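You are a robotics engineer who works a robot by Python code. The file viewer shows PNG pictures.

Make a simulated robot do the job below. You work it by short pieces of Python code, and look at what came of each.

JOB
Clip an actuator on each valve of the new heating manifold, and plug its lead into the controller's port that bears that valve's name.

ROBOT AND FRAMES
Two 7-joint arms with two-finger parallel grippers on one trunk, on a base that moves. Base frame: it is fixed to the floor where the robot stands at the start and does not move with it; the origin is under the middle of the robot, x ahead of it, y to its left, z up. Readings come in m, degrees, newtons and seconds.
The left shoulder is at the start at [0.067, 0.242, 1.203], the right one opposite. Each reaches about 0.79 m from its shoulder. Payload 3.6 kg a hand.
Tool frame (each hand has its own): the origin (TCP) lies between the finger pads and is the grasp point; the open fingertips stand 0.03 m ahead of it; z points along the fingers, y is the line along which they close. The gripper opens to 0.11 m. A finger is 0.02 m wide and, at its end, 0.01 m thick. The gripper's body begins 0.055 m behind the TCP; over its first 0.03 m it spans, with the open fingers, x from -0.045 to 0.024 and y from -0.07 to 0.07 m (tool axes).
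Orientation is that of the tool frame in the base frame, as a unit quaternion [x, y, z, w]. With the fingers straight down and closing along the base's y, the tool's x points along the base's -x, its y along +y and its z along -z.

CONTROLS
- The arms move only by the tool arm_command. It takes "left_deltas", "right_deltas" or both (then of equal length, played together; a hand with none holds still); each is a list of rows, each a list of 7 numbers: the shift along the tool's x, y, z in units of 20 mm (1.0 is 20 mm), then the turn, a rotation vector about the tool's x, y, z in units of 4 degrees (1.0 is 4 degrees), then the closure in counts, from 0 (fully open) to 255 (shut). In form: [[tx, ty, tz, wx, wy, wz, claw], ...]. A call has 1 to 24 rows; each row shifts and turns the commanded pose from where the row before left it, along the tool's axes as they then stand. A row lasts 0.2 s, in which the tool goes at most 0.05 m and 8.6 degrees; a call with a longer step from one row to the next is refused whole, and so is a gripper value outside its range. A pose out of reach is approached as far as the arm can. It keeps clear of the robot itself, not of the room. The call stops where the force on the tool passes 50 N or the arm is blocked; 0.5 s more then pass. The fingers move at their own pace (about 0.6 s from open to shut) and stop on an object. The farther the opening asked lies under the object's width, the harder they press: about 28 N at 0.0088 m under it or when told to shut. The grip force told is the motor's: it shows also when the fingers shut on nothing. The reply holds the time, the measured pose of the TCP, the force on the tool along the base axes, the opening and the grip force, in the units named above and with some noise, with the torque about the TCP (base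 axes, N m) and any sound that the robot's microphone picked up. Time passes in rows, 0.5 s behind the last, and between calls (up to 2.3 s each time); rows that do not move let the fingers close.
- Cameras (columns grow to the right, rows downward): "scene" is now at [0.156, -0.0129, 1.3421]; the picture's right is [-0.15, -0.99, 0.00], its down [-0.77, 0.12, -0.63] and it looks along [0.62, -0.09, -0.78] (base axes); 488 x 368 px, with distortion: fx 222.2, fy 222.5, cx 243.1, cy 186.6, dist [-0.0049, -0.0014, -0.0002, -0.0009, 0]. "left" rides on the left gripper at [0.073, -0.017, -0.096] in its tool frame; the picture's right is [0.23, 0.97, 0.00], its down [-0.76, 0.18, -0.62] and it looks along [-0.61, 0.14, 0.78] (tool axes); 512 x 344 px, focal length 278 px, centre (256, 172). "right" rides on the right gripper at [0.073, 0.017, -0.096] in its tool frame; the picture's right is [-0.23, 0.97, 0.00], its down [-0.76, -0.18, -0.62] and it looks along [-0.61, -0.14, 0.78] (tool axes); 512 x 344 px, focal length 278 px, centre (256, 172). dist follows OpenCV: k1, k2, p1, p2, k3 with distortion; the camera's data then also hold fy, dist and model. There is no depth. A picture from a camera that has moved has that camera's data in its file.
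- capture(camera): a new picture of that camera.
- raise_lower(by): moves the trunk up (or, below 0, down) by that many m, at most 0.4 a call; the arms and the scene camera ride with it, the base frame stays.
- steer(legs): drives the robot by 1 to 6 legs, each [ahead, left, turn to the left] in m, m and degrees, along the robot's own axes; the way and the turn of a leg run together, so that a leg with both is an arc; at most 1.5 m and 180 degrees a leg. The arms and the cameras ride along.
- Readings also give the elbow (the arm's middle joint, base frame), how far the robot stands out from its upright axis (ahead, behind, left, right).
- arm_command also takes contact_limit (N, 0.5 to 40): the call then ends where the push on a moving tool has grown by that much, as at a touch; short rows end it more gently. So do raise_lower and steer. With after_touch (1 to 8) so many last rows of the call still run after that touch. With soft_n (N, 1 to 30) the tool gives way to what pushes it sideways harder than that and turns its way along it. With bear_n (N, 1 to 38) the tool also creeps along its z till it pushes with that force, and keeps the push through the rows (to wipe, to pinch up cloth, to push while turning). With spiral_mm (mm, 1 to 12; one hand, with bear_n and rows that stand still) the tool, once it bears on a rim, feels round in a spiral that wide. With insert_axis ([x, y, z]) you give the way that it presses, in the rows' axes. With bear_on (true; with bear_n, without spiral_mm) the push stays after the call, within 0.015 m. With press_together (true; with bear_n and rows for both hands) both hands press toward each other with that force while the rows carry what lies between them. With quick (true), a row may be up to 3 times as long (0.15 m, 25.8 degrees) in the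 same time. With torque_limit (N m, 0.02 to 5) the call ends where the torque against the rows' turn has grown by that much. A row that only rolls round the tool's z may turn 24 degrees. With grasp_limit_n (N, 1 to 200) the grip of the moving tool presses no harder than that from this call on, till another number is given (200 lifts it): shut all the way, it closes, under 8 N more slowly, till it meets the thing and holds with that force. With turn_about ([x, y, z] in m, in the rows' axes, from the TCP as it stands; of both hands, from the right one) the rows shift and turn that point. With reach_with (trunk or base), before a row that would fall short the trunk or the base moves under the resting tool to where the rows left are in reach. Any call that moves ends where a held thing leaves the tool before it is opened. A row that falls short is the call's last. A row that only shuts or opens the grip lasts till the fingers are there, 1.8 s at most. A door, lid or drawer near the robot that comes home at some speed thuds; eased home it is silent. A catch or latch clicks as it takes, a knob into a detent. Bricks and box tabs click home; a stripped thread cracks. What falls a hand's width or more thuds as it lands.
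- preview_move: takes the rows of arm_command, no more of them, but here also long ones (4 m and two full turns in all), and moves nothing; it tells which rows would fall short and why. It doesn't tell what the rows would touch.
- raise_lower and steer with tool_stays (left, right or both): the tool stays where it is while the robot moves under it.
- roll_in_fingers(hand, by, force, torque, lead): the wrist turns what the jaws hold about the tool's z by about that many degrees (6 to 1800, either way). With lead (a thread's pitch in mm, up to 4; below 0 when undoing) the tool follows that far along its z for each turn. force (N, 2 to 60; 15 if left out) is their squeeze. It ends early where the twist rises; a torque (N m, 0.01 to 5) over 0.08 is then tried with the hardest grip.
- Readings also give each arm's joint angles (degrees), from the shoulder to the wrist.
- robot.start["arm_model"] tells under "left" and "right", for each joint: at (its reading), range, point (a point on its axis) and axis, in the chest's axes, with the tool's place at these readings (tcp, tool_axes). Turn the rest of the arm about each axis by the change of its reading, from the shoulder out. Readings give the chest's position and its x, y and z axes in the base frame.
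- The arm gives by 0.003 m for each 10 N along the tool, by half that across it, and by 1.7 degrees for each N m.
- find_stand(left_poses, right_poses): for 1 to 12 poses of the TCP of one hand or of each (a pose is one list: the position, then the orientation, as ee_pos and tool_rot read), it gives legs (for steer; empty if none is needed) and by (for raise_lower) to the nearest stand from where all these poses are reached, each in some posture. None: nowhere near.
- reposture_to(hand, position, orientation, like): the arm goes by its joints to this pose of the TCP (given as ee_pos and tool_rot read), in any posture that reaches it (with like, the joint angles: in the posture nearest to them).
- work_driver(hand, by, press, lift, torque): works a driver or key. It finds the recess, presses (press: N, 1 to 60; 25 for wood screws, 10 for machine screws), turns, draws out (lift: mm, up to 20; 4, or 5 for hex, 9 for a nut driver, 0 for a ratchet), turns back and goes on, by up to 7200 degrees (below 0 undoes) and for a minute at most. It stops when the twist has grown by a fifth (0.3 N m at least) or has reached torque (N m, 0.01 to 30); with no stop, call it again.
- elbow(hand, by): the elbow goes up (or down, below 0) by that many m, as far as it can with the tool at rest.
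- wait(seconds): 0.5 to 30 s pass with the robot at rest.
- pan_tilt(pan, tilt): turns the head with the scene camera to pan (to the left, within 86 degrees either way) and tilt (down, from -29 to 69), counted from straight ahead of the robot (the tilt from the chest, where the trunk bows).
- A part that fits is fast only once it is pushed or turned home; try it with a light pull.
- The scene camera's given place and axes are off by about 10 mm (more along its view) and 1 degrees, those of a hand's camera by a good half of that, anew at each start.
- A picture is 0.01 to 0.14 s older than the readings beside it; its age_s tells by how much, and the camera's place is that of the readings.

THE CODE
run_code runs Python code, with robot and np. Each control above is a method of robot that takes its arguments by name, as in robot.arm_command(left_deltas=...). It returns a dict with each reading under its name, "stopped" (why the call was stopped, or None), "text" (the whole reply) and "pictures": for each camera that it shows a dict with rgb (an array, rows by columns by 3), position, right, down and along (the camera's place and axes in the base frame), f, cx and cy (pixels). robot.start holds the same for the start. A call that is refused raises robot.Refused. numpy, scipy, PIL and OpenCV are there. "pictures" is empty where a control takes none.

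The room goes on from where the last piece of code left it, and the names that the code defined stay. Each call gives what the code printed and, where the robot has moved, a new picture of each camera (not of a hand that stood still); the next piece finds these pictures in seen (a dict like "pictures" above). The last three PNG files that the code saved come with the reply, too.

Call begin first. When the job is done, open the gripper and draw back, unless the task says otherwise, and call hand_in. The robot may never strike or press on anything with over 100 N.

Request:
begin()

```text
The code runs in /workdir/runs/start0.
clock: 0.0
left_ee_pos: [0.4709, 0.0683, 1.2423]
left_tool_rot: [-0.001, 1.0, 0.001, 0.0]
left_wrist_force: [0.0, -0.3, -0.2]
left_torque: [-0.01, 0.0, 0.03]
left_width: 0.1101
left_finger_force: 0.1
left_joint angles: [129.4, 17.9, -93.1, 80.6, 163.9, -126.5, 109.6]
left_elbow: [0.325, 0.31, 1.3649]
right_ee_pos: [0.3267, -0.2507, 1.2265]
right_tool_rot: [0.001, 1.0, -0.001, 0.0]
right_wrist_force: [1.8, 0.2, -0.4]
right_torque: [-0.02, -0.02, -0.01]
right_width: 0.1099
right_finger_force: 0.1
right_joint angles: [126.7, 59.1, -78.0, 123.6, -111.8, 143.7, -164.0]
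right_elbow: [0.2247, -0.4951, 1.3017]
trunk travel left (down, up): [-0.319, 0.444]
robot x, y, heading: [-0.0038, -0.0015, -0.1]
stands out: [0.526, 0.27, 0.375, 0.562]
chest position: [0.0472, -0.0004, 1.2054]
chest axes: [[0.9913, 0.0, -0.1316], [0.0, 1.0, 0.0001], [0.1316, -0.0001, 0.9913]]
head pan, tilt: [-8.6, 51.1]
at 0 s; pictures: scene, right, left
```

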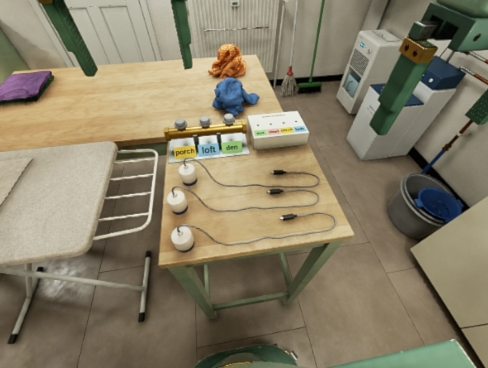

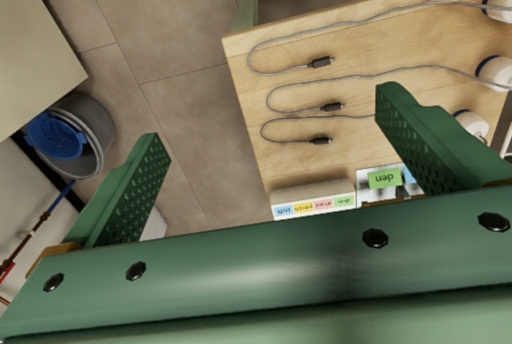

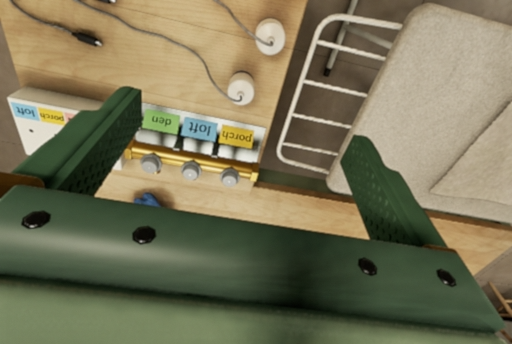

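```python
from PIL import Image
import cv2, json
print(robot.start.keys())
for k,v in robot.start['pictures'].items():
    print(k,{a:b for a,b in v.items() if a!='rgb'})
print(robot.start['arm_model'])
print(robot.start['text'])
def big(p,name,box=None,s=3):
    im=Image.fromarray(p['rgb'])
    if box: im=im.crop(box)
    im=im.resize((int(im.width*s),int(im.height*s)),Image.LANCZOS); im.save(name)
P=robot.start['pictures']
big(P['scene'],'a.png',(140,90,370,280),5)
big(P['left'],'b.png',None,2.5)
big(P['right'],'c.png',None,2.5)
```

```text
dict_keys(['stopped', 'text', 'clock', 'left_ee_pos', 'left_tool_rot', 'left_wrist_force', 'left_torque', 'left_width', 'left_finger_force', 'left_joint angles', 'left_elbow', 'right_ee_pos', 'right_tool_rot', 'right_wrist_force', 'right_torque', 'right_width', 'right_finger_force', 'right_joint angles', 'right_elbow', 'trunk travel left (down, up)', 'robot x, y, heading', 'stands out', 'chest position', 'chest axes', 'head pan, tilt', 'pictures', 'arm_model'])
scene {'position': array([ 0.156 , -0.0129,  1.3421]), 'right': array([-0.1498, -0.9887,  0.    ]), 'down': array([-0.7696,  0.1166, -0.6278]), 'along': array([ 0.6208, -0.094 , -0.7783]), 'f': 222.2, 'cx': 243.1, 'cy': 186.6, 'fy': 222.5, 'dist': array([-0.0049, -0.0014, -0.0002, -0.0009,  0.    ]), 'model': 'radial', 'age_s': 0.051}
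right {'position': array([ 0.255 , -0.2343,  1.323 ]), 'right': array([2.272e-01, 9.738e-01, 2.000e-04]), 'down': array([ 0.7611, -0.1776,  0.6239]), 'along': array([ 0.6076, -0.1415, -0.7815]), 'f': 278.3, 'cx': 256.0, 'cy': 172.0, 'age_s': 0.043}
left {'position': array([0.3973, 0.05  , 1.3384]), 'right': array([-2.278e-01,  9.737e-01, -8.000e-04]), 'down': array([0.7603, 0.1783, 0.6246]), 'along': array([ 0.6084,  0.1417, -0.781 ]), 'f': 278.3, 'cx': 256.0, 'cy': 172.0, 'age_s': 0.041}
{'left': {'at': [129.41, 17.95, -93.14, 80.58, 163.86, -126.52, 109.58], 'range': [[-66.0, 170.0], [-23.0, 147.0], [-147.0, 147.0], [2.0, 144.0], [-164.0, 164.0], [-164.0, 164.0], [-172.0, 172.0]], 'point': [[0.0194, 0.1738, 0.0002], [0.0194, 0.2418, 0.0002], [0.0881, 0.2707, 0.0567], [0.2565, 0.3103, 0.1932], [0.3122, 0.242, 0.2329], [0.3884, 0.0683, 0.2819], [0.3957, 0.0683, 0.2273]], 'axis': [[0.0, -1.0, 0.0001], [-0.6353, 0.0001, 0.7723], [-0.7347, -0.3082, -0.6043], [0.6213, 0.0521, -0.7819], [-0.389, 0.8867, -0.25], [-0.8751, 0.2896, 0.3878], [-0.1321, 0.0005, 0.9912]], 'slides': [False, False, False, False, False, False, False], 'tcp': [0.4135, 0.0682, 0.0935], 'tool_axes': [[-0.9912, -0.0011, -0.1321], [-0.001, 1.0, -0.0006], [0.1321, -0.0005, -0.9912]]}, 'right': {'at': [126.74, 59.12, -77.99, 123.59, -111.8, 143.68, -164.03], 'range': [[-66.0, 170.0], [-23.0, 147.0], [-147.0, 147.0], [2.0, 144.0], [-164.0, 164.0], [-164.0, 164.0], [-172.0, 172.0]], 'point': [[0.0194, -0.1735, 0.0002], [0.0194, -0.2416, 0.0002], [0.0578, -0.3219, 0.029], [0.1636, -0.4947, 0.1156], [0.2035, -0.4252, 0.1696], [0.2484, -0.2503, 0.2455], [0.2556, -0.2503, 0.1909]], 'axis': [[0.0, -1.0, 0.0001], [0.5986, -0.0001, -0.8011], [0.4111, -0.8582, 0.3073], [-0.7286, -0.1067, 0.6766], [0.229, 0.893, 0.3874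], [-0.1702, 0.8325, -0.5272], [0.1317, -0.0001, -0.9913]], 'slides': [False, False, False, False, False, False, False], 'tcp': [0.2734, -0.2503, 0.0571], 'tool_axes': [[-0.9913, 0.0001, -0.1317], [0.0001, 1.0, -0.0001], [0.1317, -0.0001, -0.9913]]}}
clock: 0.0
left_ee_pos: [0.4709, 0.0683, 1.2423]
left_tool_rot: [-0.001, 1.0, 0.001, 0.0]
left_wrist_force: [0.0, -0.3, -0.2]
left_torque: [-0.01, 0.0, 0.03]
left_width: 0.1101
left_finger_force: 0.1
left_joint angles: [129.4, 17.9, -93.1, 80.6, 163.9, -126.5, 109.6]
left_elbow: [0.325, 0.31, 1.3649]
right_ee_pos: [0.3267, -0.2507, 1.2265]
right_tool_rot: [0.001, 1.0, -0.001, 0.0]
right_wrist_force: [1.8, 0.2, -0.4]
right_torque: [-0.02, -0.02, -0.01]
right_width: 0.1099
right_finger_force: 0.1
right_joint angles: [126.7, 59.1, -78.0, 123.6, -111.8, 143.7, -164.0]
right_elbow: [0.2247, -0.4951, 1.3017]
trunk travel left (down, up): [-0.319, 0.444]
robot x, y, heading: [-0.0038, -0.0015, -0.1]
stands out: [0.526, 0.27, 0.375, 0.562]
chest position: [0.0472, -0.0004, 1.2054]
chest axes: [[0.9913, 0.0, -0.1316], [0.0, 1.0, 0.0001], [0.1316, -0.0001, 0.9913]]
head pan, tilt: [-8.6, 51.1]
at 0 s; pictures: a.png, b.png, c.png
```

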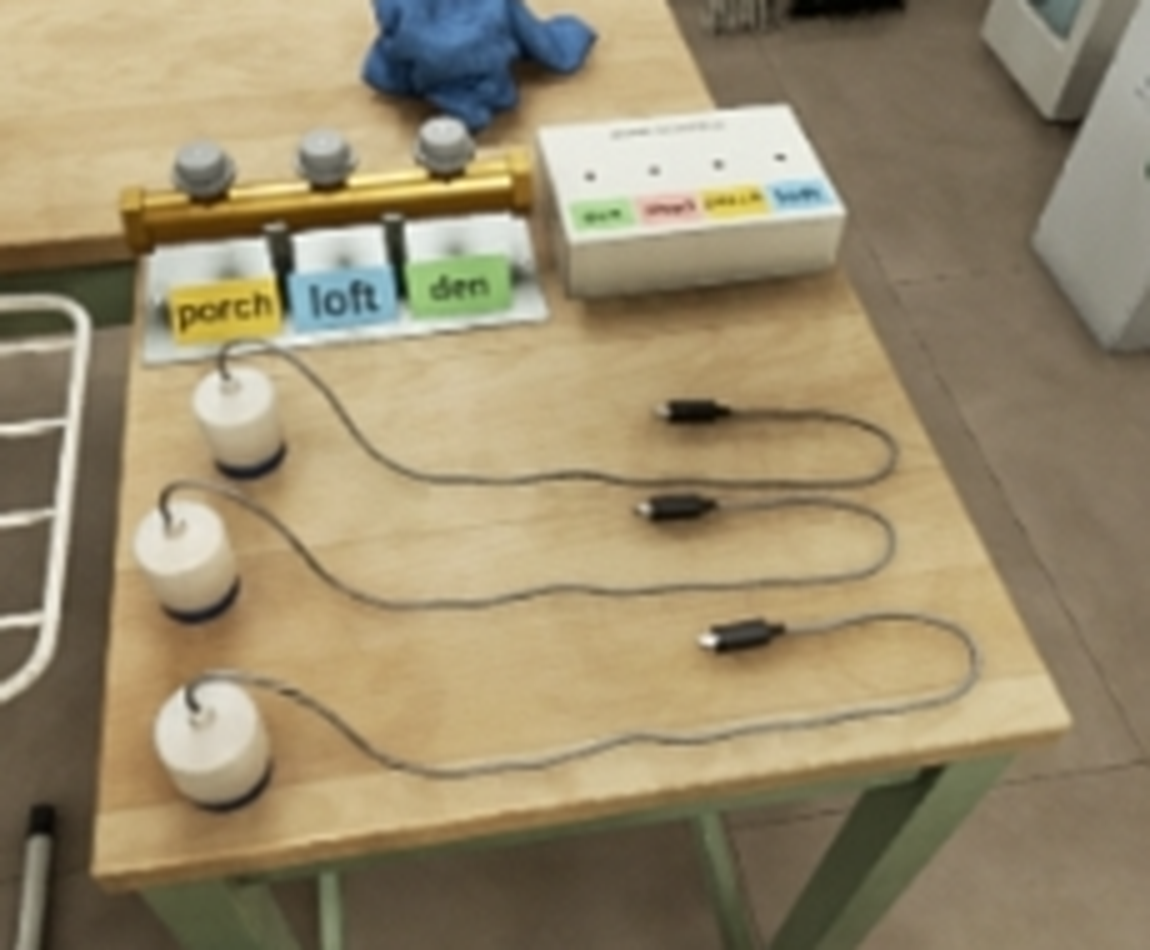

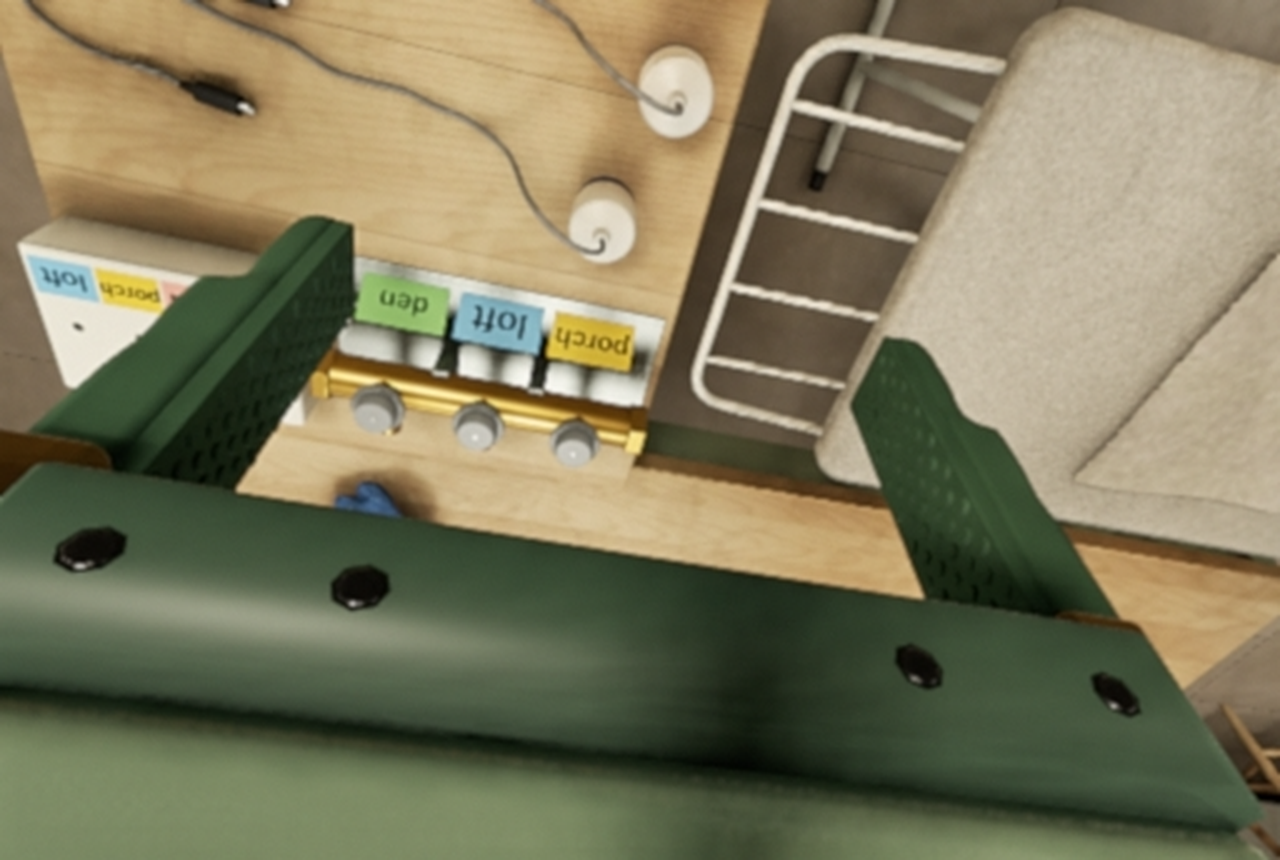

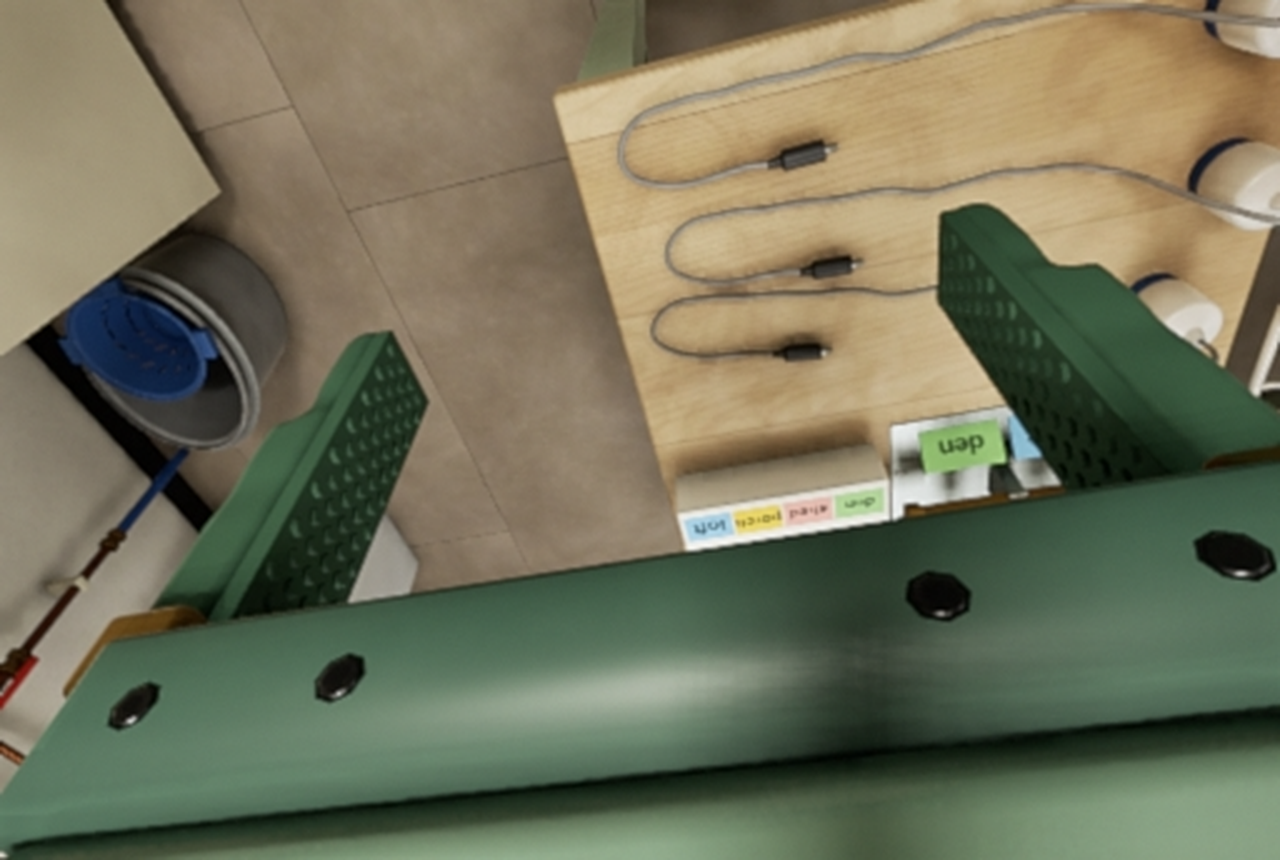

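```python
from scipy.spatial.transform import Rotation as Rot
np.set_printoptions(precision=4,suppress=True,linewidth=150)
def ray(p,u,v):
    fy=p.get('fy',p['f'])
    if 'dist' in p and p['dist'] is not None:
        K=np.array([[p['f'],0,p['cx']],[0,fy,p['cy']],[0,0,1.]])
        x,y=cv2.undistortPoints(np.array([[[u,v]]],float),K,np.array(p['dist'],float))[0,0]
    else: x=(u-p['cx'])/p['f']; y=(v-p['cy'])/fy
    d=np.array(p['right'])*x+np.array(p['down'])*y+np.array(p['along'])
    return np.array(p['position']),d/np.linalg.norm(d)
def proj(p,X):
    d=np.array(X)-p['position']; z=d@p['along']
    return np.array([p['cx']+p['f']*(d@p['right'])/z,p['cy']+p.get('fy',p['f'])*(d@p['down'])/z])
def tri(obs):
    A=np.zeros((3,3));b=np.zeros(3)
    for p,u,v in obs:
        o,d=ray(p,u,v);M=np.eye(3)-np.outer(d,d);A+=M;b+=M@o
    X=np.linalg.solve(A,b)
    return X,[np.round(proj(p,X)-[u,v],1).tolist() for p,u,v in obs]
def onz(p,u,v,z):
    o,d=ray(p,u,v);return o+d*(z-o[2])/d[2]
S=lambda u,v:(P['scene'],140+u/5-.4,90+v/5-.4)
L=lambda u,v:(P['left'],u/2.5,v/2.5)
R=lambda u,v:(P['right'],u/2.5,v/2.5)
print('plug far',tri([S(692,411),L(218,97),R(802,352)]))
print('plug mid',tri([S(677,508),R(830,267)]))
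print('plug near',tri([S(742,634),R(802,154)]))
print('porch',tri([S(203,160),L(574,447)]))
print('loft',tri([S(323,147),L(476,432)]))
print('den',tri([S(444,135),L(374,413)]))
print('act far',tri([S(231,385),L(600,238)]))
print('act mid',tri([S(174,522),L(676,102)]))
print('port loft',tri([S(780,157),L(78,327)]))
print('den label',tri([S(460,286),L(403,302),R(962,447)]))
print('table corner',tri([S(1070,720),R(553,95)]))
```

```text
plug far (array([ 0.5608, -0.1772,  0.877 ]), [[1.1, 1.1], [0.8, 0.2], [1.3, 1.8]])
plug mid (array([ 0.4973, -0.1521,  0.8732]), [[0.7, 1.2], [1.1, 1.9]])
plug near (array([ 0.4152, -0.1647,  0.8755]), [[1.0, 1.5], [1.5, 2.4]])
porch (array([0.7023, 0.0778, 0.9771]), [[0.9, -0.4], [1.6, -0.2]])
loft (array([0.7029, 0.0119, 0.9785]), [[0.7, -0.5], [1.5, -0.3]])
den (array([ 0.7015, -0.0547,  0.9799]), [[0.3, -0.3], [0.7, -0.2]])
act far (array([0.5719, 0.0691, 0.9314]), [[1.4, -0.5], [2.4, -0.2]])
act mid (array([0.4864, 0.0943, 0.9316]), [[1.6, -0.5], [2.6, -0.1]])
port loft (array([ 0.7108, -0.2599,  0.9365]), [[-0.1, 0.1], [-0.4, 0.2]])
den label (array([ 0.671 , -0.0596,  0.8906]), [[1.3, 0.8], [1.0, 0.6], [1.3, 1.0]])
table corner (array([ 0.3491, -0.3063,  0.8701]), [[2.2, 2.0], [2.5, 3.1]])
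at 0 s; pictures: none, as the robot has not moved
```

```python
ST={'r':robot.start}
GR={'left':0,'right':0}
def upd(r):
    if 'left_ee_pos' in r: ST['r']=r
    return r
def pose(h):
    r=ST['r'];return np.array(r[h+'_ee_pos'],float),Rot.from_quat(r[h+'_tool_rot'])
DOWN=Rot.from_quat([0,1,0,0])
def RZ(a):return Rot.from_euler('z',a,degrees=True)
def RY(a):return Rot.from_euler('y',a,degrees=True)
def RX(a):return Rot.from_euler('x',a,degrees=True)
def mkrows(p0,R0,p1,R1,g,step=0.03,astep=6,n=None):
    p1=np.array(p1,float);rv=(R0.inv()*R1).as_rotvec()
    if n is None: n=max(1,int(np.ceil(max(np.linalg.norm(p1-p0)/step,np.degrees(np.linalg.norm(rv))/astep))))
    rows=[];Rc=R0
    for i in range(n):
        d=Rc.inv().apply((p1-p0)/n)
        rows.append([float(x) for x in list(d/0.02)+list(np.degrees(rv)/n/4)]+[g])
        Rc=Rc*Rot.from_rotvec(rv/n)
    return rows
def rep(r,h):
    p,Rr=pose(h)
    print(h,'pos',p,'z',np.round(Rr.apply([0,0,1]),3),'y',np.round(Rr.apply([0,1,0]),3),'F',r[h+'_wrist_force'],'T',r[h+'_torque'],'w',r[h+'_width'],'gf',r[h+'_finger_force'],'stop',r['stopped'])
    known=('clock','left_','right_','trunk travel','robot x','stands out','chest ','head pan')
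    for l in r['text'].split('\n'):
        if l.strip() and not l.startswith(known): print('   >',l)
def move(h,p=None,Rr=None,g=None,step=0.03,astep=6,quiet=False,**kw):
    p0,R0=pose(h)
    if p is None:p=p0
    if Rr is None:Rr=R0
    if g is not None:GR[h]=g
    rows=mkrows(p0,R0,p,Rr,GR[h],step,astep)
    for i in range(0,len(rows),24):
        r=upd(robot.arm_command(**{h+'_deltas':rows[i:i+24]},**kw))
        if r['stopped']:break
    if not quiet or r['stopped']:rep(r,h)
    return r
def prev(h,p,Rr):
    p0,R0=pose(h);rows=mkrows(p0,R0,p,Rr,GR[h],n=12)
    r=robot.preview_move(**{h+'_deltas':rows});print(r['text']);return r
IM={}
def cap(cam,name=None):
    r=upd(robot.capture(camera=cam));p=dict(r['pictures'][cam])
    if cam!='scene':p['tcp'],p['R']=pose(cam)
    p['cam']=cam
    if name:IM[name]=p
    return p
r=move('right',[0.62,-0.21,1.06],DOWN)
r=move('left',[0.60,0.05,1.10],DOWN)
print(r.keys())
a=cap('right','r1');b=cap('left','l1')
big(a,'a.png',None,2.5);big(b,'b.png',None,2.5)
```

```text
right pos [ 0.5844 -0.2144  1.0813] z [-0.002  0.    -1.   ] y [ 0.002  1.    -0.   ] F [0.2, 0.1, 0.1] T [0.02, 0.02, 0.02] w 0.1099 gf 0.0 stop None
   > right hand out of reach, approached as far as the arm can: row 11 (row 11: joint 7 at its end (1 is at the shoulder); short by 0.013 m and 0.0 degrees)
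   > right joints allow a turn about the tool's z of: [340.0, 0.0]
left pos [0.5976 0.05   1.1008] z [-0.002  0.002 -1.   ] y [0.    1.    0.002] F [0.6, -0.6, 0.3] T [0.03, 0.0, 0.0] w 0.1101 gf 0.0 stop None
   > left joints allow a turn about the tool's z of: [280.0, -100.0]
dict_keys(['stopped', 'text', 'clock', 'left_ee_pos', 'left_tool_rot', 'left_wrist_force', 'left_torque', 'left_width', 'left_finger_force', 'left_joint angles', 'left_elbow', 'right_ee_pos', 'right_tool_rot', 'right_wrist_force', 'right_torque', 'right_width', 'right_finger_force', 'right_joint angles', 'right_elbow', "left joints allow a turn about the tool's z of", 'trunk travel left (down, up)', 'robot x, y, heading', 'stands out', 'chest position', 'chest axes', 'head pan, tilt', 'pictures'])
at 5 s; pictures: scene, right, left, a.png, b.png
```

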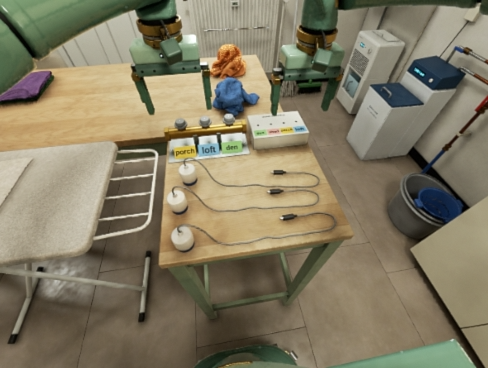

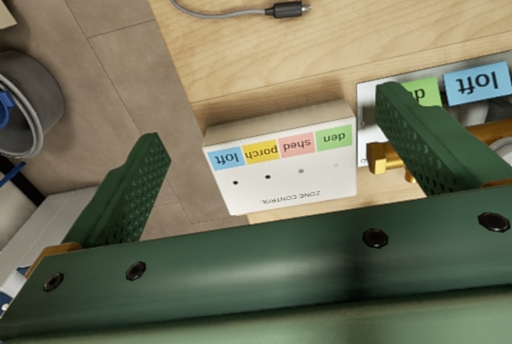

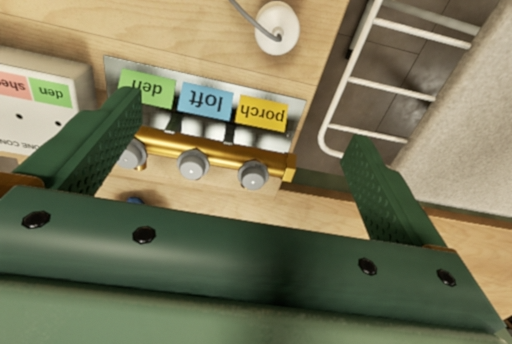

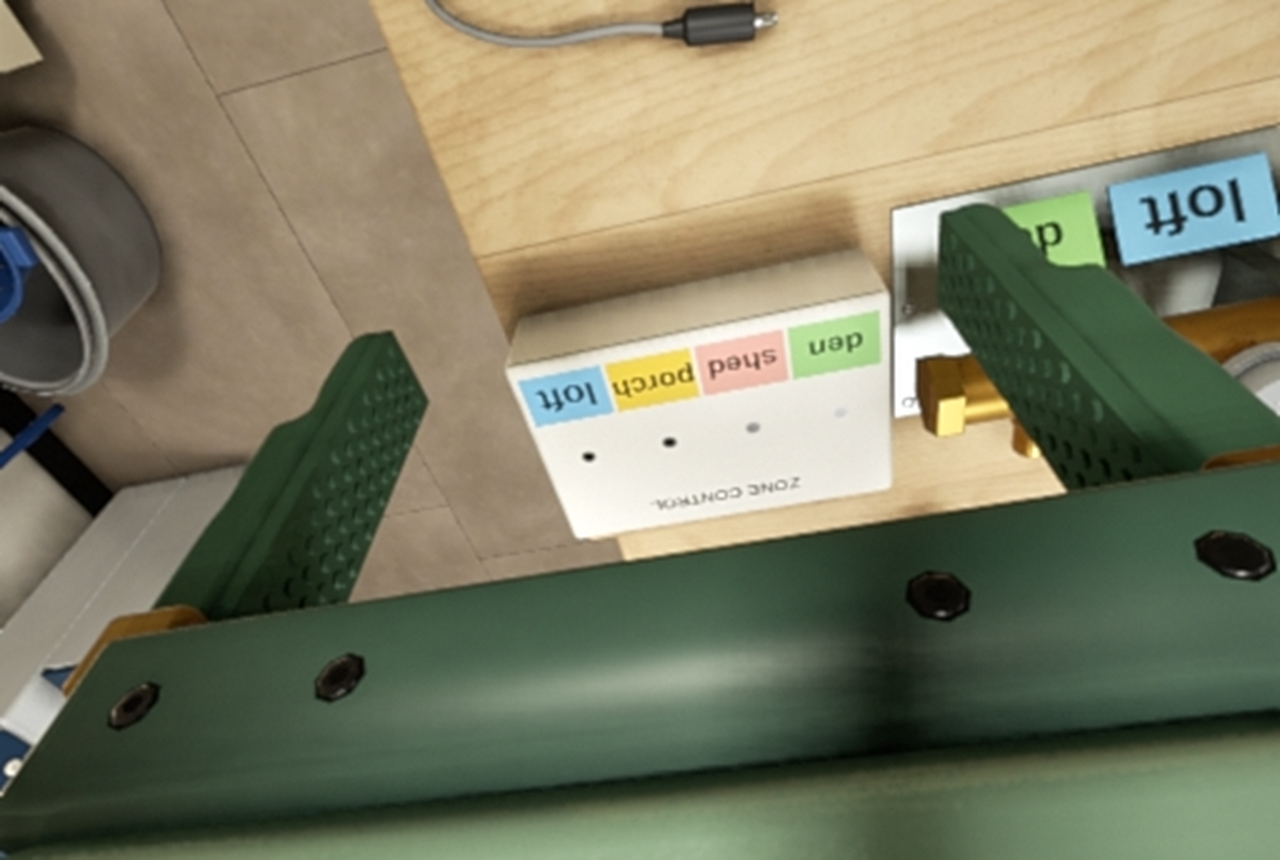

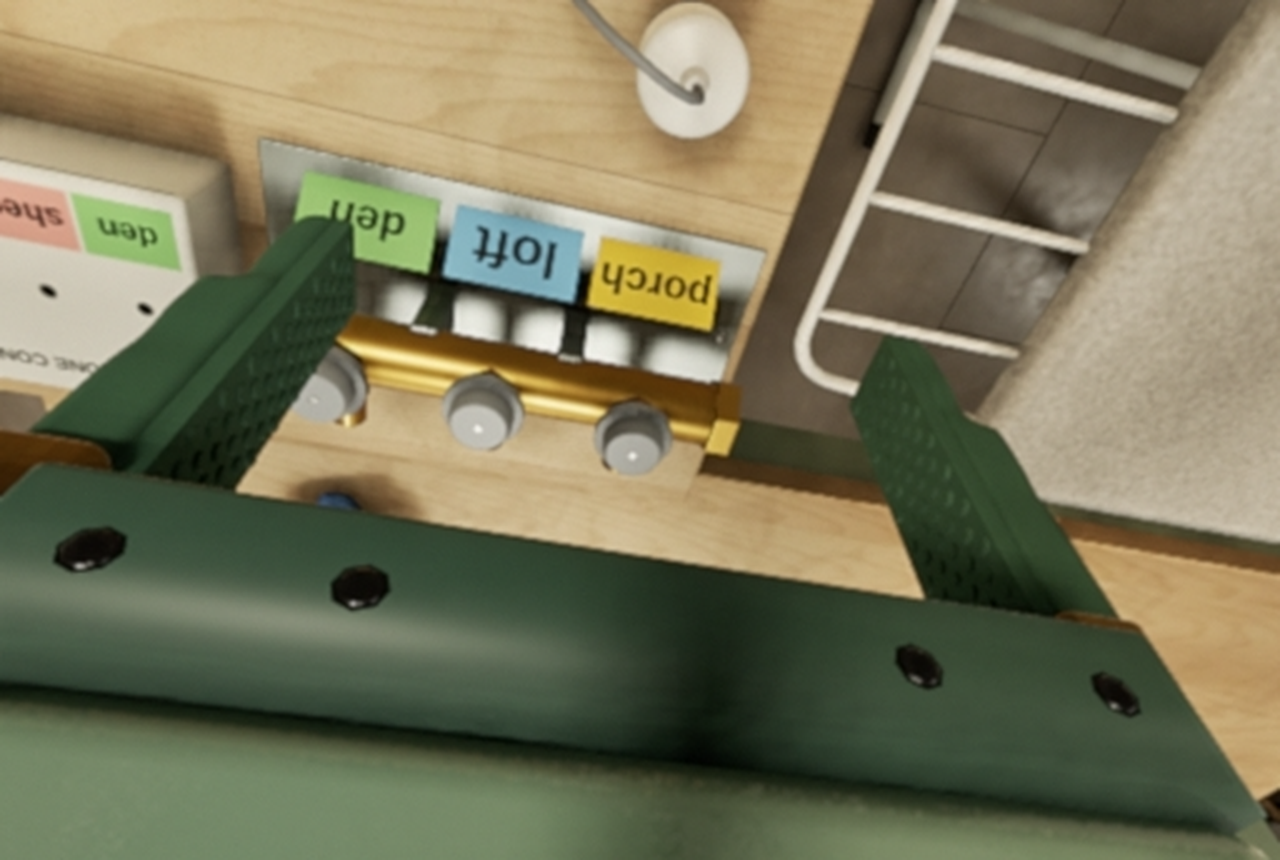

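```python
from scipy.optimize import least_squares
AM=robot.start['arm_model']
def fk(h,q,r=None):
    r=r or ST['r'];m=AM[h]
    Rm=np.eye(3);t=np.zeros(3);pts=[]
    for i in range(7):
        a=np.array(m['axis'][i]);a=a/np.linalg.norm(a);p=np.array(m['point'][i])
        pts.append(Rm@p+t)
        Ri=Rot.from_rotvec(a*np.radians(q[i]-m['at'][i])).as_matrix()
        t=Rm@(p-Ri@p)+t;Rm=Rm@Ri
    C=np.array(r['chest axes']).T;c=np.array(r['chest position'])
    return c+C@(Rm@np.array(m['tcp'])+t),Rot.from_matrix(C@Rm@np.array(m['tool_axes']).T),[c+C@p for p in pts]
for h in('left','right'):
    q=ST['r'][h+'_joint angles'];p,Rr,pts=fk(h,q);print(h,q,p,Rr.as_quat(),pose(h)[0],pts[3],ST['r'][h+'_elbow'])
print(ST['r']['chest position'],ST['r']['chest axes'])
def ik(h,p,Rr,q0,w=1e-4):
    rg=np.array(AM[h]['range']);mid=rg.mean(1);half=(rg[:,1]-rg[:,0])/2
    def f(q):
        a,b,_=fk(h,q)
        return np.r_[(a-p)*10,(b*Rr.inv()).as_rotvec()*2,0.02*((q-mid)/half)**3]
    s=least_squares(f,np.clip(q0,rg[:,0]+1,rg[:,1]-1),bounds=(rg[:,0],rg[:,1]),x_scale=50,max_nfev=80)
    a,b,pts=fk(h,s.x)
    return s.x,np.linalg.norm(a-p),np.degrees((b*Rr.inv()).magnitude()),np.min(np.minimum(s.x-rg[:,0],rg[:,1]-s.x)),pts[3]
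def iks(h,p,Rr,n=12):
    rg=np.array(AM[h]['range']);rs=np.random.RandomState(0);out=[]
    for i in range(n):
        o=ik(h,np.array(p),Rr,rs.uniform(rg[:,0],rg[:,1]))
        if o[1]<0.003 and o[2]<1 and not any(np.abs(o[0]-x[0]).max()<15 for x in out):out.append(o)
    for o in out:print('  ',np.round(o[0]),'margin',round(o[3]),'elbow',o[4])
    return out
print('right down');iks('right',[0.65,-0.2,1.05],DOWN);
print('left down');iks('left',[0.7,0.0,1.02],DOWN);
```

```text
left [106.9, 3.5, -89.9, 48.2, 137.1, -119.4, 85.7] [0.5981 0.0498 1.1023] [-0.0004  1.      0.0003 -0.0001] [0.5976 0.05   1.1008] [0.376  0.2316 1.2552] [0.375, 0.233, 1.2499]
right [123.6, 26.2, -124.5, 71.5, -88.2, 93.4, -172.9] [ 0.583  -0.2153  1.082 ] [ 0.0008  1.      0.0004 -0.0002] [ 0.5841 -0.2142  1.081 ] [ 0.3352 -0.358   1.3171] [0.3366, -0.3568, 1.3148]
[0.0478, -0.0002, 1.2065] [[0.9913, 0.0, -0.1314], [0.0, 1.0, -0.0001], [0.1314, 0.0001, 0.9913]]
right down
   [ 103.   14.  -95.   39. -120.  112.  168.] margin 4 elbow [ 0.3754 -0.291   1.2296]
   [ 83. -10.  16.  39. 101. 148. 118.] margin 13 elbow [ 0.3733 -0.1976  1.155 ]
   [  83.   -1.  -10.   39.   72. -149.   69.] margin 15 elbow [ 0.3759 -0.2318  1.1525]
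   [  90.   11.  -54.   39.  106. -132.   69.] margin 32 elbow [ 0.3774 -0.2786  1.1822]
   [ 96. -22.  73.  39.  62. 122. 122.] margin 1 elbow [ 0.3671 -0.1515  1.2035]
   [  95.   13.  -70.   39.  116. -124.   67.] margin 36 elbow [ 0.377  -0.2873  1.1991]
left down
at 5 s; pictures: none, as the robot has not moved
```

```python
r=upd(robot.pan_tilt(pan=0,tilt=69))
s=cap('scene','s1');big(s,'a.png',None,2.5)
def PQ(p,Rr):return [float(x) for x in list(p)+list(Rr.as_quat())]
print(robot.find_stand(left_poses=[PQ([0.70,0.078,1.06],DOWN),PQ([0.70,-0.055,1.06],DOWN),PQ([0.41,0.09,0.92],DOWN)],right_poses=[PQ([0.70,-0.055,1.06],DOWN)])['text'])
for k in (0.60,0.62,0.64,0.66,0.68,0.70):
    o=ik('left',np.array([k,0.05,1.03]),DOWN,ST['r']['left_joint angles']);print(k,np.round(o[0]),o[1:4])
```

```text
legs: None
by: None
0.6 [  94.    4.  -79.   51.  121. -119.   86.] (np.float64(5.398648036525618e-06), np.float64(0.004130992181371905), np.float64(27.398778034941607))
0.62 [  94.   -1.  -74.   39.  116. -120.   80.] (np.float64(1.1007259255137698e-05), np.float64(0.00584720247535369), np.float64(21.891600630807876))
0.64 [  96.  -13.  -60.   14.   99. -117.   64.] (np.float64(0.0006725413572633101), np.float64(0.18510570712213203), np.float64(10.367357975297283))
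0.66 [  97.  -13.  -68.   11.  104. -111.   59.] (np.float64(0.010553666435799372), np.float64(2.8736349985313856), np.float64(9.344012734001675))
0.68 [  97.  -12.  -72.   11.  105. -106.   57.] (np.float64(0.02059868306851101), np.float64(5.59353282676488), np.float64(9.228283044280614))
0.7 [  97.  -12.  -74.   11.  105. -102.   54.] (np.float64(0.03074886778749034), np.float64(8.308678553235946), np.float64(9.198831343321366))
at 6 s; pictures: scene, a.png
```

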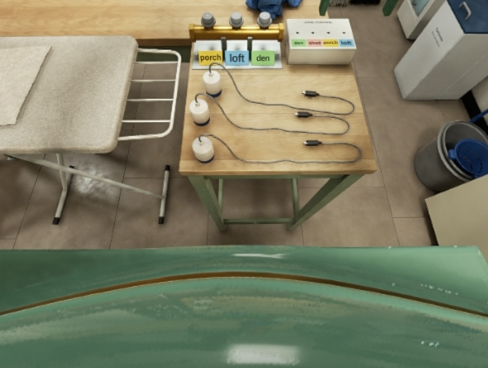

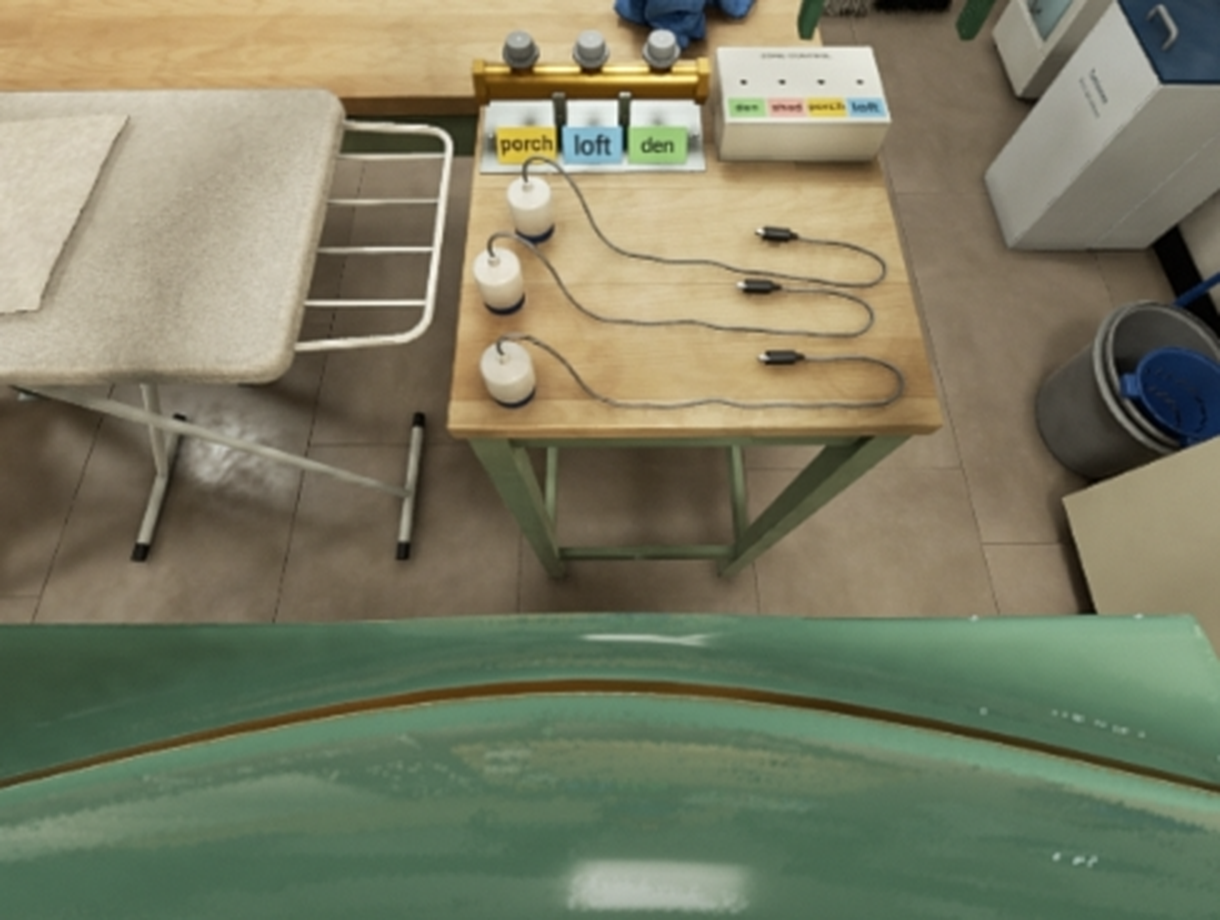

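```python
s=IM['s1']
print('legs',onz(s,557/2.5,577/2.5,0),onz(s,727/2.5,577/2.5,0),'iron foot',onz(s,403/2.5,557/2.5,0),onz(s,140/2.5,558/2.5,0))
print('table corners',onz(s,448/2.5,428/2.5,.87),onz(s,941/2.5,422/2.5,.87))
print('base front',[onz(P['scene'],255,346,z) for z in (0.2,0.3,0.4)])
print(ST['r']['stands out'])
for nm,kw in dict(a=dict(left_poses=[PQ([0.70,0.078,1.04],DOWN)]),b=dict(left_poses=[PQ([0.70,-0.055,1.04],DOWN)]),c=dict(right_poses=[PQ([0.70,-0.055,1.04],DOWN)]),d=dict(left_poses=[PQ([0.70,0.078,1.04],RY(-30)*DOWN),PQ([0.70,-0.055,1.04],RY(-30)*DOWN)]),e=dict(left_poses=[PQ([0.70,0.078,1.04],RZ(-45)*RY(-30)*DOWN),PQ([0.70,-0.055,1.04],RZ(-45)*RY(-30)*DOWN)])).items():
    print(nm,robot.find_stand(**kw)['text'])
prev('left',[0.70,0.078,1.04],DOWN)
print((RY(-30)*DOWN).apply([0,0,1]))
```

```text
legs [0.3683 0.1199 0.    ] [ 0.3677 -0.2827  0.    ] iron foot [0.4163 0.4906 0.    ] [0.4137 1.1227 0.    ]
table corners [0.3458 0.1423 0.87  ] [ 0.3514 -0.3001  0.87  ]
base front [array([ 0.2112, -0.0721,  0.2   ]), array([ 0.2064, -0.0669,  0.3   ]), array([ 0.2015, -0.0618,  0.4   ])]
[0.651, 0.27, 0.303, 0.437]
a legs: [[0.075, -0.075, 0.0], [0.0, 0.0, -15.0]]
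by: -0.1
b legs: [[0.075, -0.075, 0.0], [0.0, 0.0, -30.0]]
by: 0.0
c legs: [[0.075, 0.0, 0.0], [0.0, 0.0, 30.0]]
by: 0.0
d legs: [[0.075, -0.15, 0.0]]
by: 0.0
e legs: [[0.075, 0.0, 0.0], [0.0, 0.0, -15.0]]
by: 0.0
left hand would fall short: row 6, 7, 8, 9, 10, 11, 12 (row 6: the arm is stretched; short by 0.01 m and 0.0 degrees; no clear posture reaches the last pose from here; it does with the base 0.1 m ahead and 0.0 to the left; it does with the tool turned by [0.0, -30.0, 0.0] degrees about the base axes; with reach_with the robot looks for a place from which the rows are in reach)
[ 0.5    0.    -0.866]
at 6 s; pictures: scene
```

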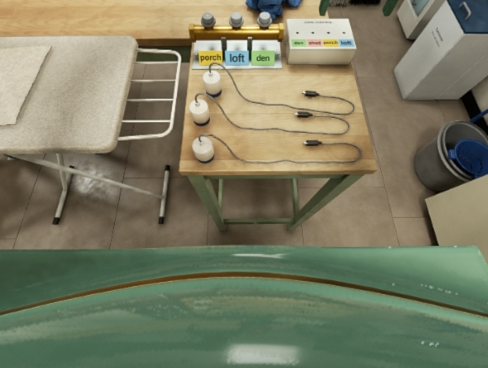

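```python
print('cabinet',tri([(P['right'],218/2.5,192/2.5),(IM['s1'],1062/2.5,497/2.5)]))
sh=np.array([0.075,0,0])
q0=ST['r']['left_joint angles']
for yaw,t in((-45,30),(-45,20),(-60,25)):
    Ra=RZ(yaw)*RY(-t)*DOWN
    for p in([0.70,-0.055,1.0],[0.70,-0.055,1.07],[0.70,0.078,1.07],[0.57,0.07,0.9],[0.40,0.085,0.9],[0.40,0.085,1.05]):
        o=ik('left',np.array(p)-sh,Ra,q0);print(yaw,t,p,np.round(o[0]),np.round(o[1:4],3),o[4]+sh)
for a in (20,45):
  for nm,y in(('A',-90),('B',90)):
    Rp=RX(a)*RZ(y)*DOWN;Ri=RZ(90)*RX(-90)*Rp
    print(a,nm,'pick');iks('right',np.array([0.50,-0.17,0.90])-sh,Rp,8)
    print(a,nm,'ins');iks('right',np.array([0.69,-0.22,0.98])-sh,Ri,8)
```

```text
cabinet (array([ 0.5117, -1.0261,  0.1404]), [[2.4, 1.4], [2.7, 1.4]])
-45 30 [0.7, -0.055, 1.0] [ 84.   4. -74.  63.  88. -80.  34.] [ 0.     0.002 26.846] [0.449  0.2344 1.1396]
-45 30 [0.7, -0.055, 1.07] [ 92.   4. -73.  63.  96. -86.  37.] [ 0.     0.002 26.767] [0.4548 0.2341 1.181 ]
-45 30 [0.7, 0.078, 1.07] [ 86.  24. -66.  79. 100. -92.  33.] [ 0.     0.001 46.736] [0.4354 0.3427 1.1583]
-45 30 [0.57, 0.07, 0.9] [ 59.  33. -68. 108.  72. -83.  46.] [ 0.     0.    35.996] [0.3646 0.3905 1.0411]
-45 30 [0.4, 0.085, 0.9] [ 45.  43. -73. 142.  59. -98.  71.] [0.    0.004 2.197] [0.2988 0.4352 1.014 ]
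-45 30 [0.4, 0.085, 1.05] [102.  42. -90. 144.  99. -88.  86.] [0.018 4.51  0.   ] [0.3935 0.4279 1.2237]
-45 20 [0.7, -0.055, 1.0] [ 88.  -3. -75.  49.  97. -90.  32.] [ 0.     0.004 19.535] [0.4491 0.1946 1.1599]
-45 20 [0.7, -0.055, 1.07] [ 95.  -4. -73.  48. 104. -97.  35.] [ 0.     0.004 19.105] [0.4519 0.1924 1.2   ]
-45 20 [0.7, 0.078, 1.07] [  91.   18.  -70.   69.  108. -102.   35.] [ 0.     0.002 41.447] [0.4464 0.3142 1.1816]
-45 20 [0.57, 0.07, 0.9] [ 68.  30. -75. 103.  84. -90.  51.] [ 0.     0.001 41.356] [0.3927 0.3738 1.0699]
-45 20 [0.4, 0.085, 0.9] [  61.   40.  -84.  138.   75. -102.   81.] [0.    0.004 5.872] [0.3519 0.4194 1.0538]
-45 20 [0.4, 0.085, 1.05] [104.  39. -90. 144. 107. -94.  90.] [0.001 0.279 0.   ] [0.4009 0.416  1.2336]
-60 25 [0.7, -0.055, 1.0] [ 85.  -0. -71.  51.  99. -86.  13.] [ 0.     0.003 22.618] [0.4493 0.2118 1.1482]
-60 25 [0.7, -0.055, 1.07] [ 93.  -1. -69.  51. 105. -93.  17.] [ 0.     0.003 22.294] [0.4538 0.2103 1.1873]
-60 25 [0.7, 0.078, 1.07] [  88.   20.  -64.   69.  110. -100.   16.] [ 0.     0.002 42.788] [0.4425 0.3224 1.1648]
-60 25 [0.57, 0.07, 0.9] [ 63.  32. -70. 102.  85. -84.  28.] [ 0.     0.    41.588] [0.3779 0.3854 1.0559]
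-60 25 [0.4, 0.085, 0.9] [ 53.  44. -76. 138.  72. -93.  55.] [0.    0.004 5.662] [0.3204 0.4394 1.0389]
-60 25 [0.4, 0.085, 1.05] [ 98.  45. -85. 144. 105. -88.  67.] [0.004 1.012 0.   ] [0.3842 0.4407 1.2073]
20 A pick
   [  79.   53.  -91.  113. -117.   74.  -52.] margin 31 elbow [ 0.2693 -0.472   1.1367]
20 A ins
   [ 34.  30. -34. 107.  13. -66.  65.] margin 37 elbow [ 0.2122 -0.3852  0.966 ]
   [ 23.  -8.   2. 107. 160.  62. 158.] margin 4 elbow [ 0.1789 -0.2016  0.9141]
20 B pick
   [  73.   52.  -83.  113. -121.   79.  126.] margin 31 elbow [ 0.2625 -0.4714  1.1173]
   [ 63.  51. -71. 113. 103. -87.  -7.] margin 31 elbow [ 0.2518 -0.4669  1.0874]
20 B ins
   [ 44.  40. -50. 107. 156.  68.  45.] margin 8 elbow [ 0.2347 -0.425   1.0125]
   [ 56.  45. -66. 107.  14. -69. -85.] margin 37 elbow [ 0.2537 -0.4444  1.054 ]
   [ 45.  40. -50. 107.  13. -68. -98.] margin 37 elbow [ 0.2348 -0.4252  1.0128]
45 A pick
   [ 58.  59. -73. 108. -91.  59. -75.] margin 36 elbow [ 0.216  -0.4953  1.0949]
   [114. -22. 147. 108. -52. -99.  38.] margin 0 elbow [ 0.3575 -0.1387  1.262 ]
45 A ins
   [ 61.  40. -57. 102.  55. -87.  78.] margin 42 elbow [ 0.2816 -0.4248  1.0667]
   [ 37.  -7.   3. 102. 141. 104. 143.] margin 16 elbow [ 0.2441 -0.203   0.9483]
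   [ 102.   43. -113.  102. -156.   63. -115.] margin 8 elbow [ 0.3138 -0.4354  1.2122]
   [  42.   21.  -25.  102.   46. -101.   58.] margin 42 elbow [ 0.2577 -0.3433  0.9767]
45 B pick
   [114. -22. 147. 108.  68.  99. -22.] margin 0 elbow [ 0.3576 -0.1389  1.262 ]
   [ 58.  59. -72. 108. -92.  59. 105.] margin 36 elbow [ 0.2156 -0.4951  1.0939]
   [ 21.   3.   9. 108. 159. 163.  34.] margin 1 elbow [ 0.168 -0.262  0.908]
   [ 35.  50. -40. 108. 114. -81. -33.] margin 36 elbow [ 0.1862 -0.4677  1.0221]
   [ 114.  -22.  147.  108.  -52.  -99. -142.] margin 0 elbow [ 0.3576 -0.1387  1.262 ]
   [ -60.  145.   19.  108. -146.  -28. -130.] margin 2 elbow [ 0.3178 -0.4146  1.2797]
45 B ins
   [  98.   44. -107.  102. -158.   66.   61.] margin 6 elbow [ 0.3108 -0.4393  1.197 ]
   [ 37.  -0.  -4. 102. 146. 104. -29.] margin 18 elbow [ 0.2457 -0.2394  0.9465]
   [ 72.  44. -72. 102.  57. -81. -96.] margin 42 elbow [ 0.291  -0.4386  1.1065]
   [  48.   30.  -36.  102.   50.  -96. -113.] margin 42 elbow [ 0.2667 -0.3835  1.008 ]
at 6 s; pictures: none, as the robot has not moved
```

```python
r=upd(robot.steer(legs=[[0.05,0,0]]));print(r['text'])
r=upd(robot.pan_tilt(pan=-8,tilt=48))
o=iks('right',[0.60,-0.23,1.10],DOWN)
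try:
    r=upd(robot.reposture_to(hand='right',position=[0.60,-0.23,1.12],orientation=[0,1,0,0],like=[90,30,-65,70,110,-115,80]));rep(r,'right');print(r['right_joint angles'])
except robot.Refused as e:print(e)
```

```text
clock: 7.5
left_ee_pos: [0.6477, 0.0506, 1.1002]
left_tool_rot: [-0.001, 1.0, 0.001, 0.0]
left_wrist_force: [-0.1, -0.1, 0.2]
left_torque: [0.0, -0.02, -0.01]
left_width: 0.1101
left_finger_force: 0.1
left_joint angles: [106.9, 3.5, -89.9, 48.2, 137.0, -119.3, 85.6]
left_elbow: [0.4236, 0.2331, 1.2529]
right_ee_pos: [0.6329, -0.2138, 1.0813]
right_tool_rot: [0.0, 1.0, -0.001, 0.0]
right_wrist_force: [-1.1, 0.2, -0.3]
right_torque: [-0.02, 0.0, 0.01]
right_width: 0.1099
right_finger_force: 0.1
right_joint angles: [123.6, 26.2, -124.5, 71.5, -88.2, 93.4, -172.9]
right_elbow: [0.384, -0.3573, 1.3146]
trunk travel left (down, up): [-0.319, 0.444]
robot x, y, heading: [0.0508, -0.0025, -0.0]
stands out: [0.65, 0.302, 0.303, 0.437]
chest position: [0.0951, -0.0003, 1.2058]
chest axes: [[0.9914, 0.0017, -0.1309], [-0.0017, 1.0, 0.0001], [0.1309, 0.0001, 0.9914]]
head pan, tilt: [0.0, 68.6]
   [ 120.   36. -110.   82. -104.  105. -171.] margin 1 elbow [ 0.3686 -0.4038  1.2982]
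   [  95.   36.  -70.   82. -148.  139.  172.] margin 0 elbow [ 0.386  -0.4038  1.2017]
   [ 109.   38.  -92.   82.  138. -119.   85.] margin 26 elbow [ 0.3768 -0.4108  1.2536]
right pos [ 0.6006 -0.2302  1.1189] z [-0.002 -0.002 -1.   ] y [-0.     1.    -0.002] F [-0.6, 0.0, -1.3] T [0.01, 0.01, -0.02] w 0.1099 gf 0.0 stop None
[106.7, 37.2, -85.6, 80.7, 140.4, -126.3, 89.0]
at 15 s; pictures: scene, right, left
```

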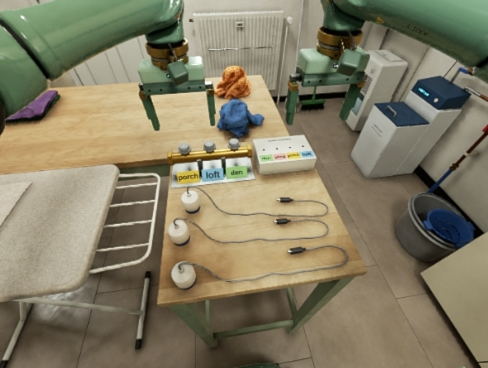

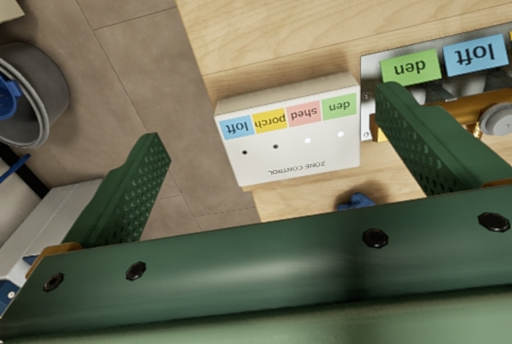

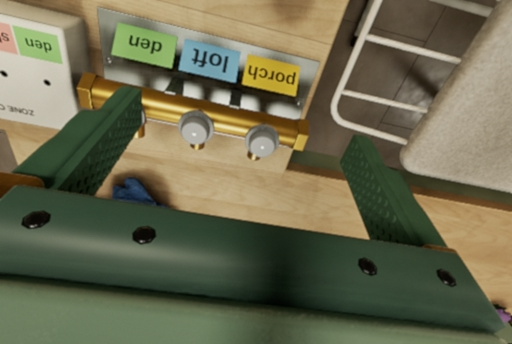

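```python
def sheet(names,fn,cols=2,s=1.5,box=None):
    ims=[Image.fromarray(IM[n]['rgb']) for n in names]
    if box:ims=[i.crop(box) for i in ims]
    ims=[i.resize((int(i.width*s),int(i.height*s)),Image.LANCZOS) for i in ims]
    w,h=ims[0].size;o=Image.new('RGB',(w*cols,h*((len(ims)+cols-1)//cols)))
    for k,i in enumerate(ims):o.paste(i,(k%cols*w,k//cols*h))
    o.save(fn)
def viewpose(h,X,Rr,d,ang=24):
    c=np.array([0.073,-0.017 if h=='left' else 0.017,-0.096])
    v=np.array([-np.sin(np.radians(ang)),-c[1]/d,np.cos(np.radians(ang))])
    return np.array(X)-Rr.apply(c+v*d)
move('right',[0.50,-0.36,1.12],DOWN,quiet=True)
V=[0.702,0.012,0.98]
for i,(yaw,t,d) in enumerate([(0,0,0.22),(0,30,0.22),(-45,30,0.21),(-90,0,0.22),(-90,25,0.24),(35,15,0.24)]):
    Rr=RZ(yaw)*RY(-t)*DOWN;p=viewpose('left',V,Rr,d);print(p)
    move('left',p,Rr);robot.wait(seconds=0.5);cap('left','cl%d'%i)
sheet(['cl%d'%i for i in range(6)],'a.png')
```

```text
[0.6855 0.012  1.085 ]
left pos [0.6729 0.0249 1.0906] z [-0.002  0.002 -1.   ] y [-0.002  1.     0.002] F [-0.3, -0.1, 0.1] T [-0.01, 0.01, 0.02] w 0.1101 gf 0.0 stop None
   > left hand out of reach, approached as far as the arm can: row 2 (row 2: the arm is stretched; short by 0.018 m and 0.0 degrees)
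   > left joints allow a turn about the tool's z of: [240.0, -100.0]
[0.6352 0.012  1.0627]
left pos [0.6334 0.0112 1.0633] z [ 0.504 -0.003 -0.864] y [-0.001  1.    -0.004] F [-0.1, 0.4, 0.5] T [-0.01, 0.01, 0.0] w 0.1101 gf 0.0 stop None
   > left joints allow a turn about the tool's z of: [270.0, -70.0]
[0.6605 0.0535 1.0568]
left pos [0.6625 0.0558 1.0567] z [ 0.345 -0.356 -0.868] y [ 0.713  0.702 -0.004] F [-0.6, 0.3, 0.6] T [0.01, 0.0, 0.01] w 0.1101 gf 0.1 stop None
   > left joints allow a turn about the tool's z of: [210.0, -140.0]
[0.702  0.0285 1.085 ]
left pos [0.6926 0.0328 1.0788] z [ 0.046 -0.09  -0.995] y [0.988 0.148 0.033] F [-0.5, -1.0, 0.7] T [0.02, -0.02, 0.0] w 0.1101 gf 0.1 stop None
   > left hand out of reach, approached as far as the arm can: row 8 (row 8: the arm is stretched; short by 0.005 m and 4.0 degrees)
   > left joints allow a turn about the tool's z of: [150.0, -190.0]
[0.702  0.0864 1.0813]
left pos [0.7029 0.0864 1.0819] z [ 0.    -0.425 -0.905] y [1. 0. 0.] F [-0.3, -1.3, 0.3] T [0.0, 0.0, 0.0] w 0.1101 gf 0.0 stop None
   > left joints allow a turn about the tool's z of: [150.0, -210.0]
[ 0.6564 -0.0199  1.0927]
left pos [ 0.6573 -0.0185  1.0922] z [ 0.216  0.158 -0.964] y [-0.578  0.816  0.004] F [0.1, -0.3, 0.1] T [-0.04, 0.04, 0.02] w 0.1101 gf 0.1 stop None
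   > left joints allow a turn about the tool's z of: [300.0, -50.0]
at 33 s; pictures: scene, right, left, a.png
```

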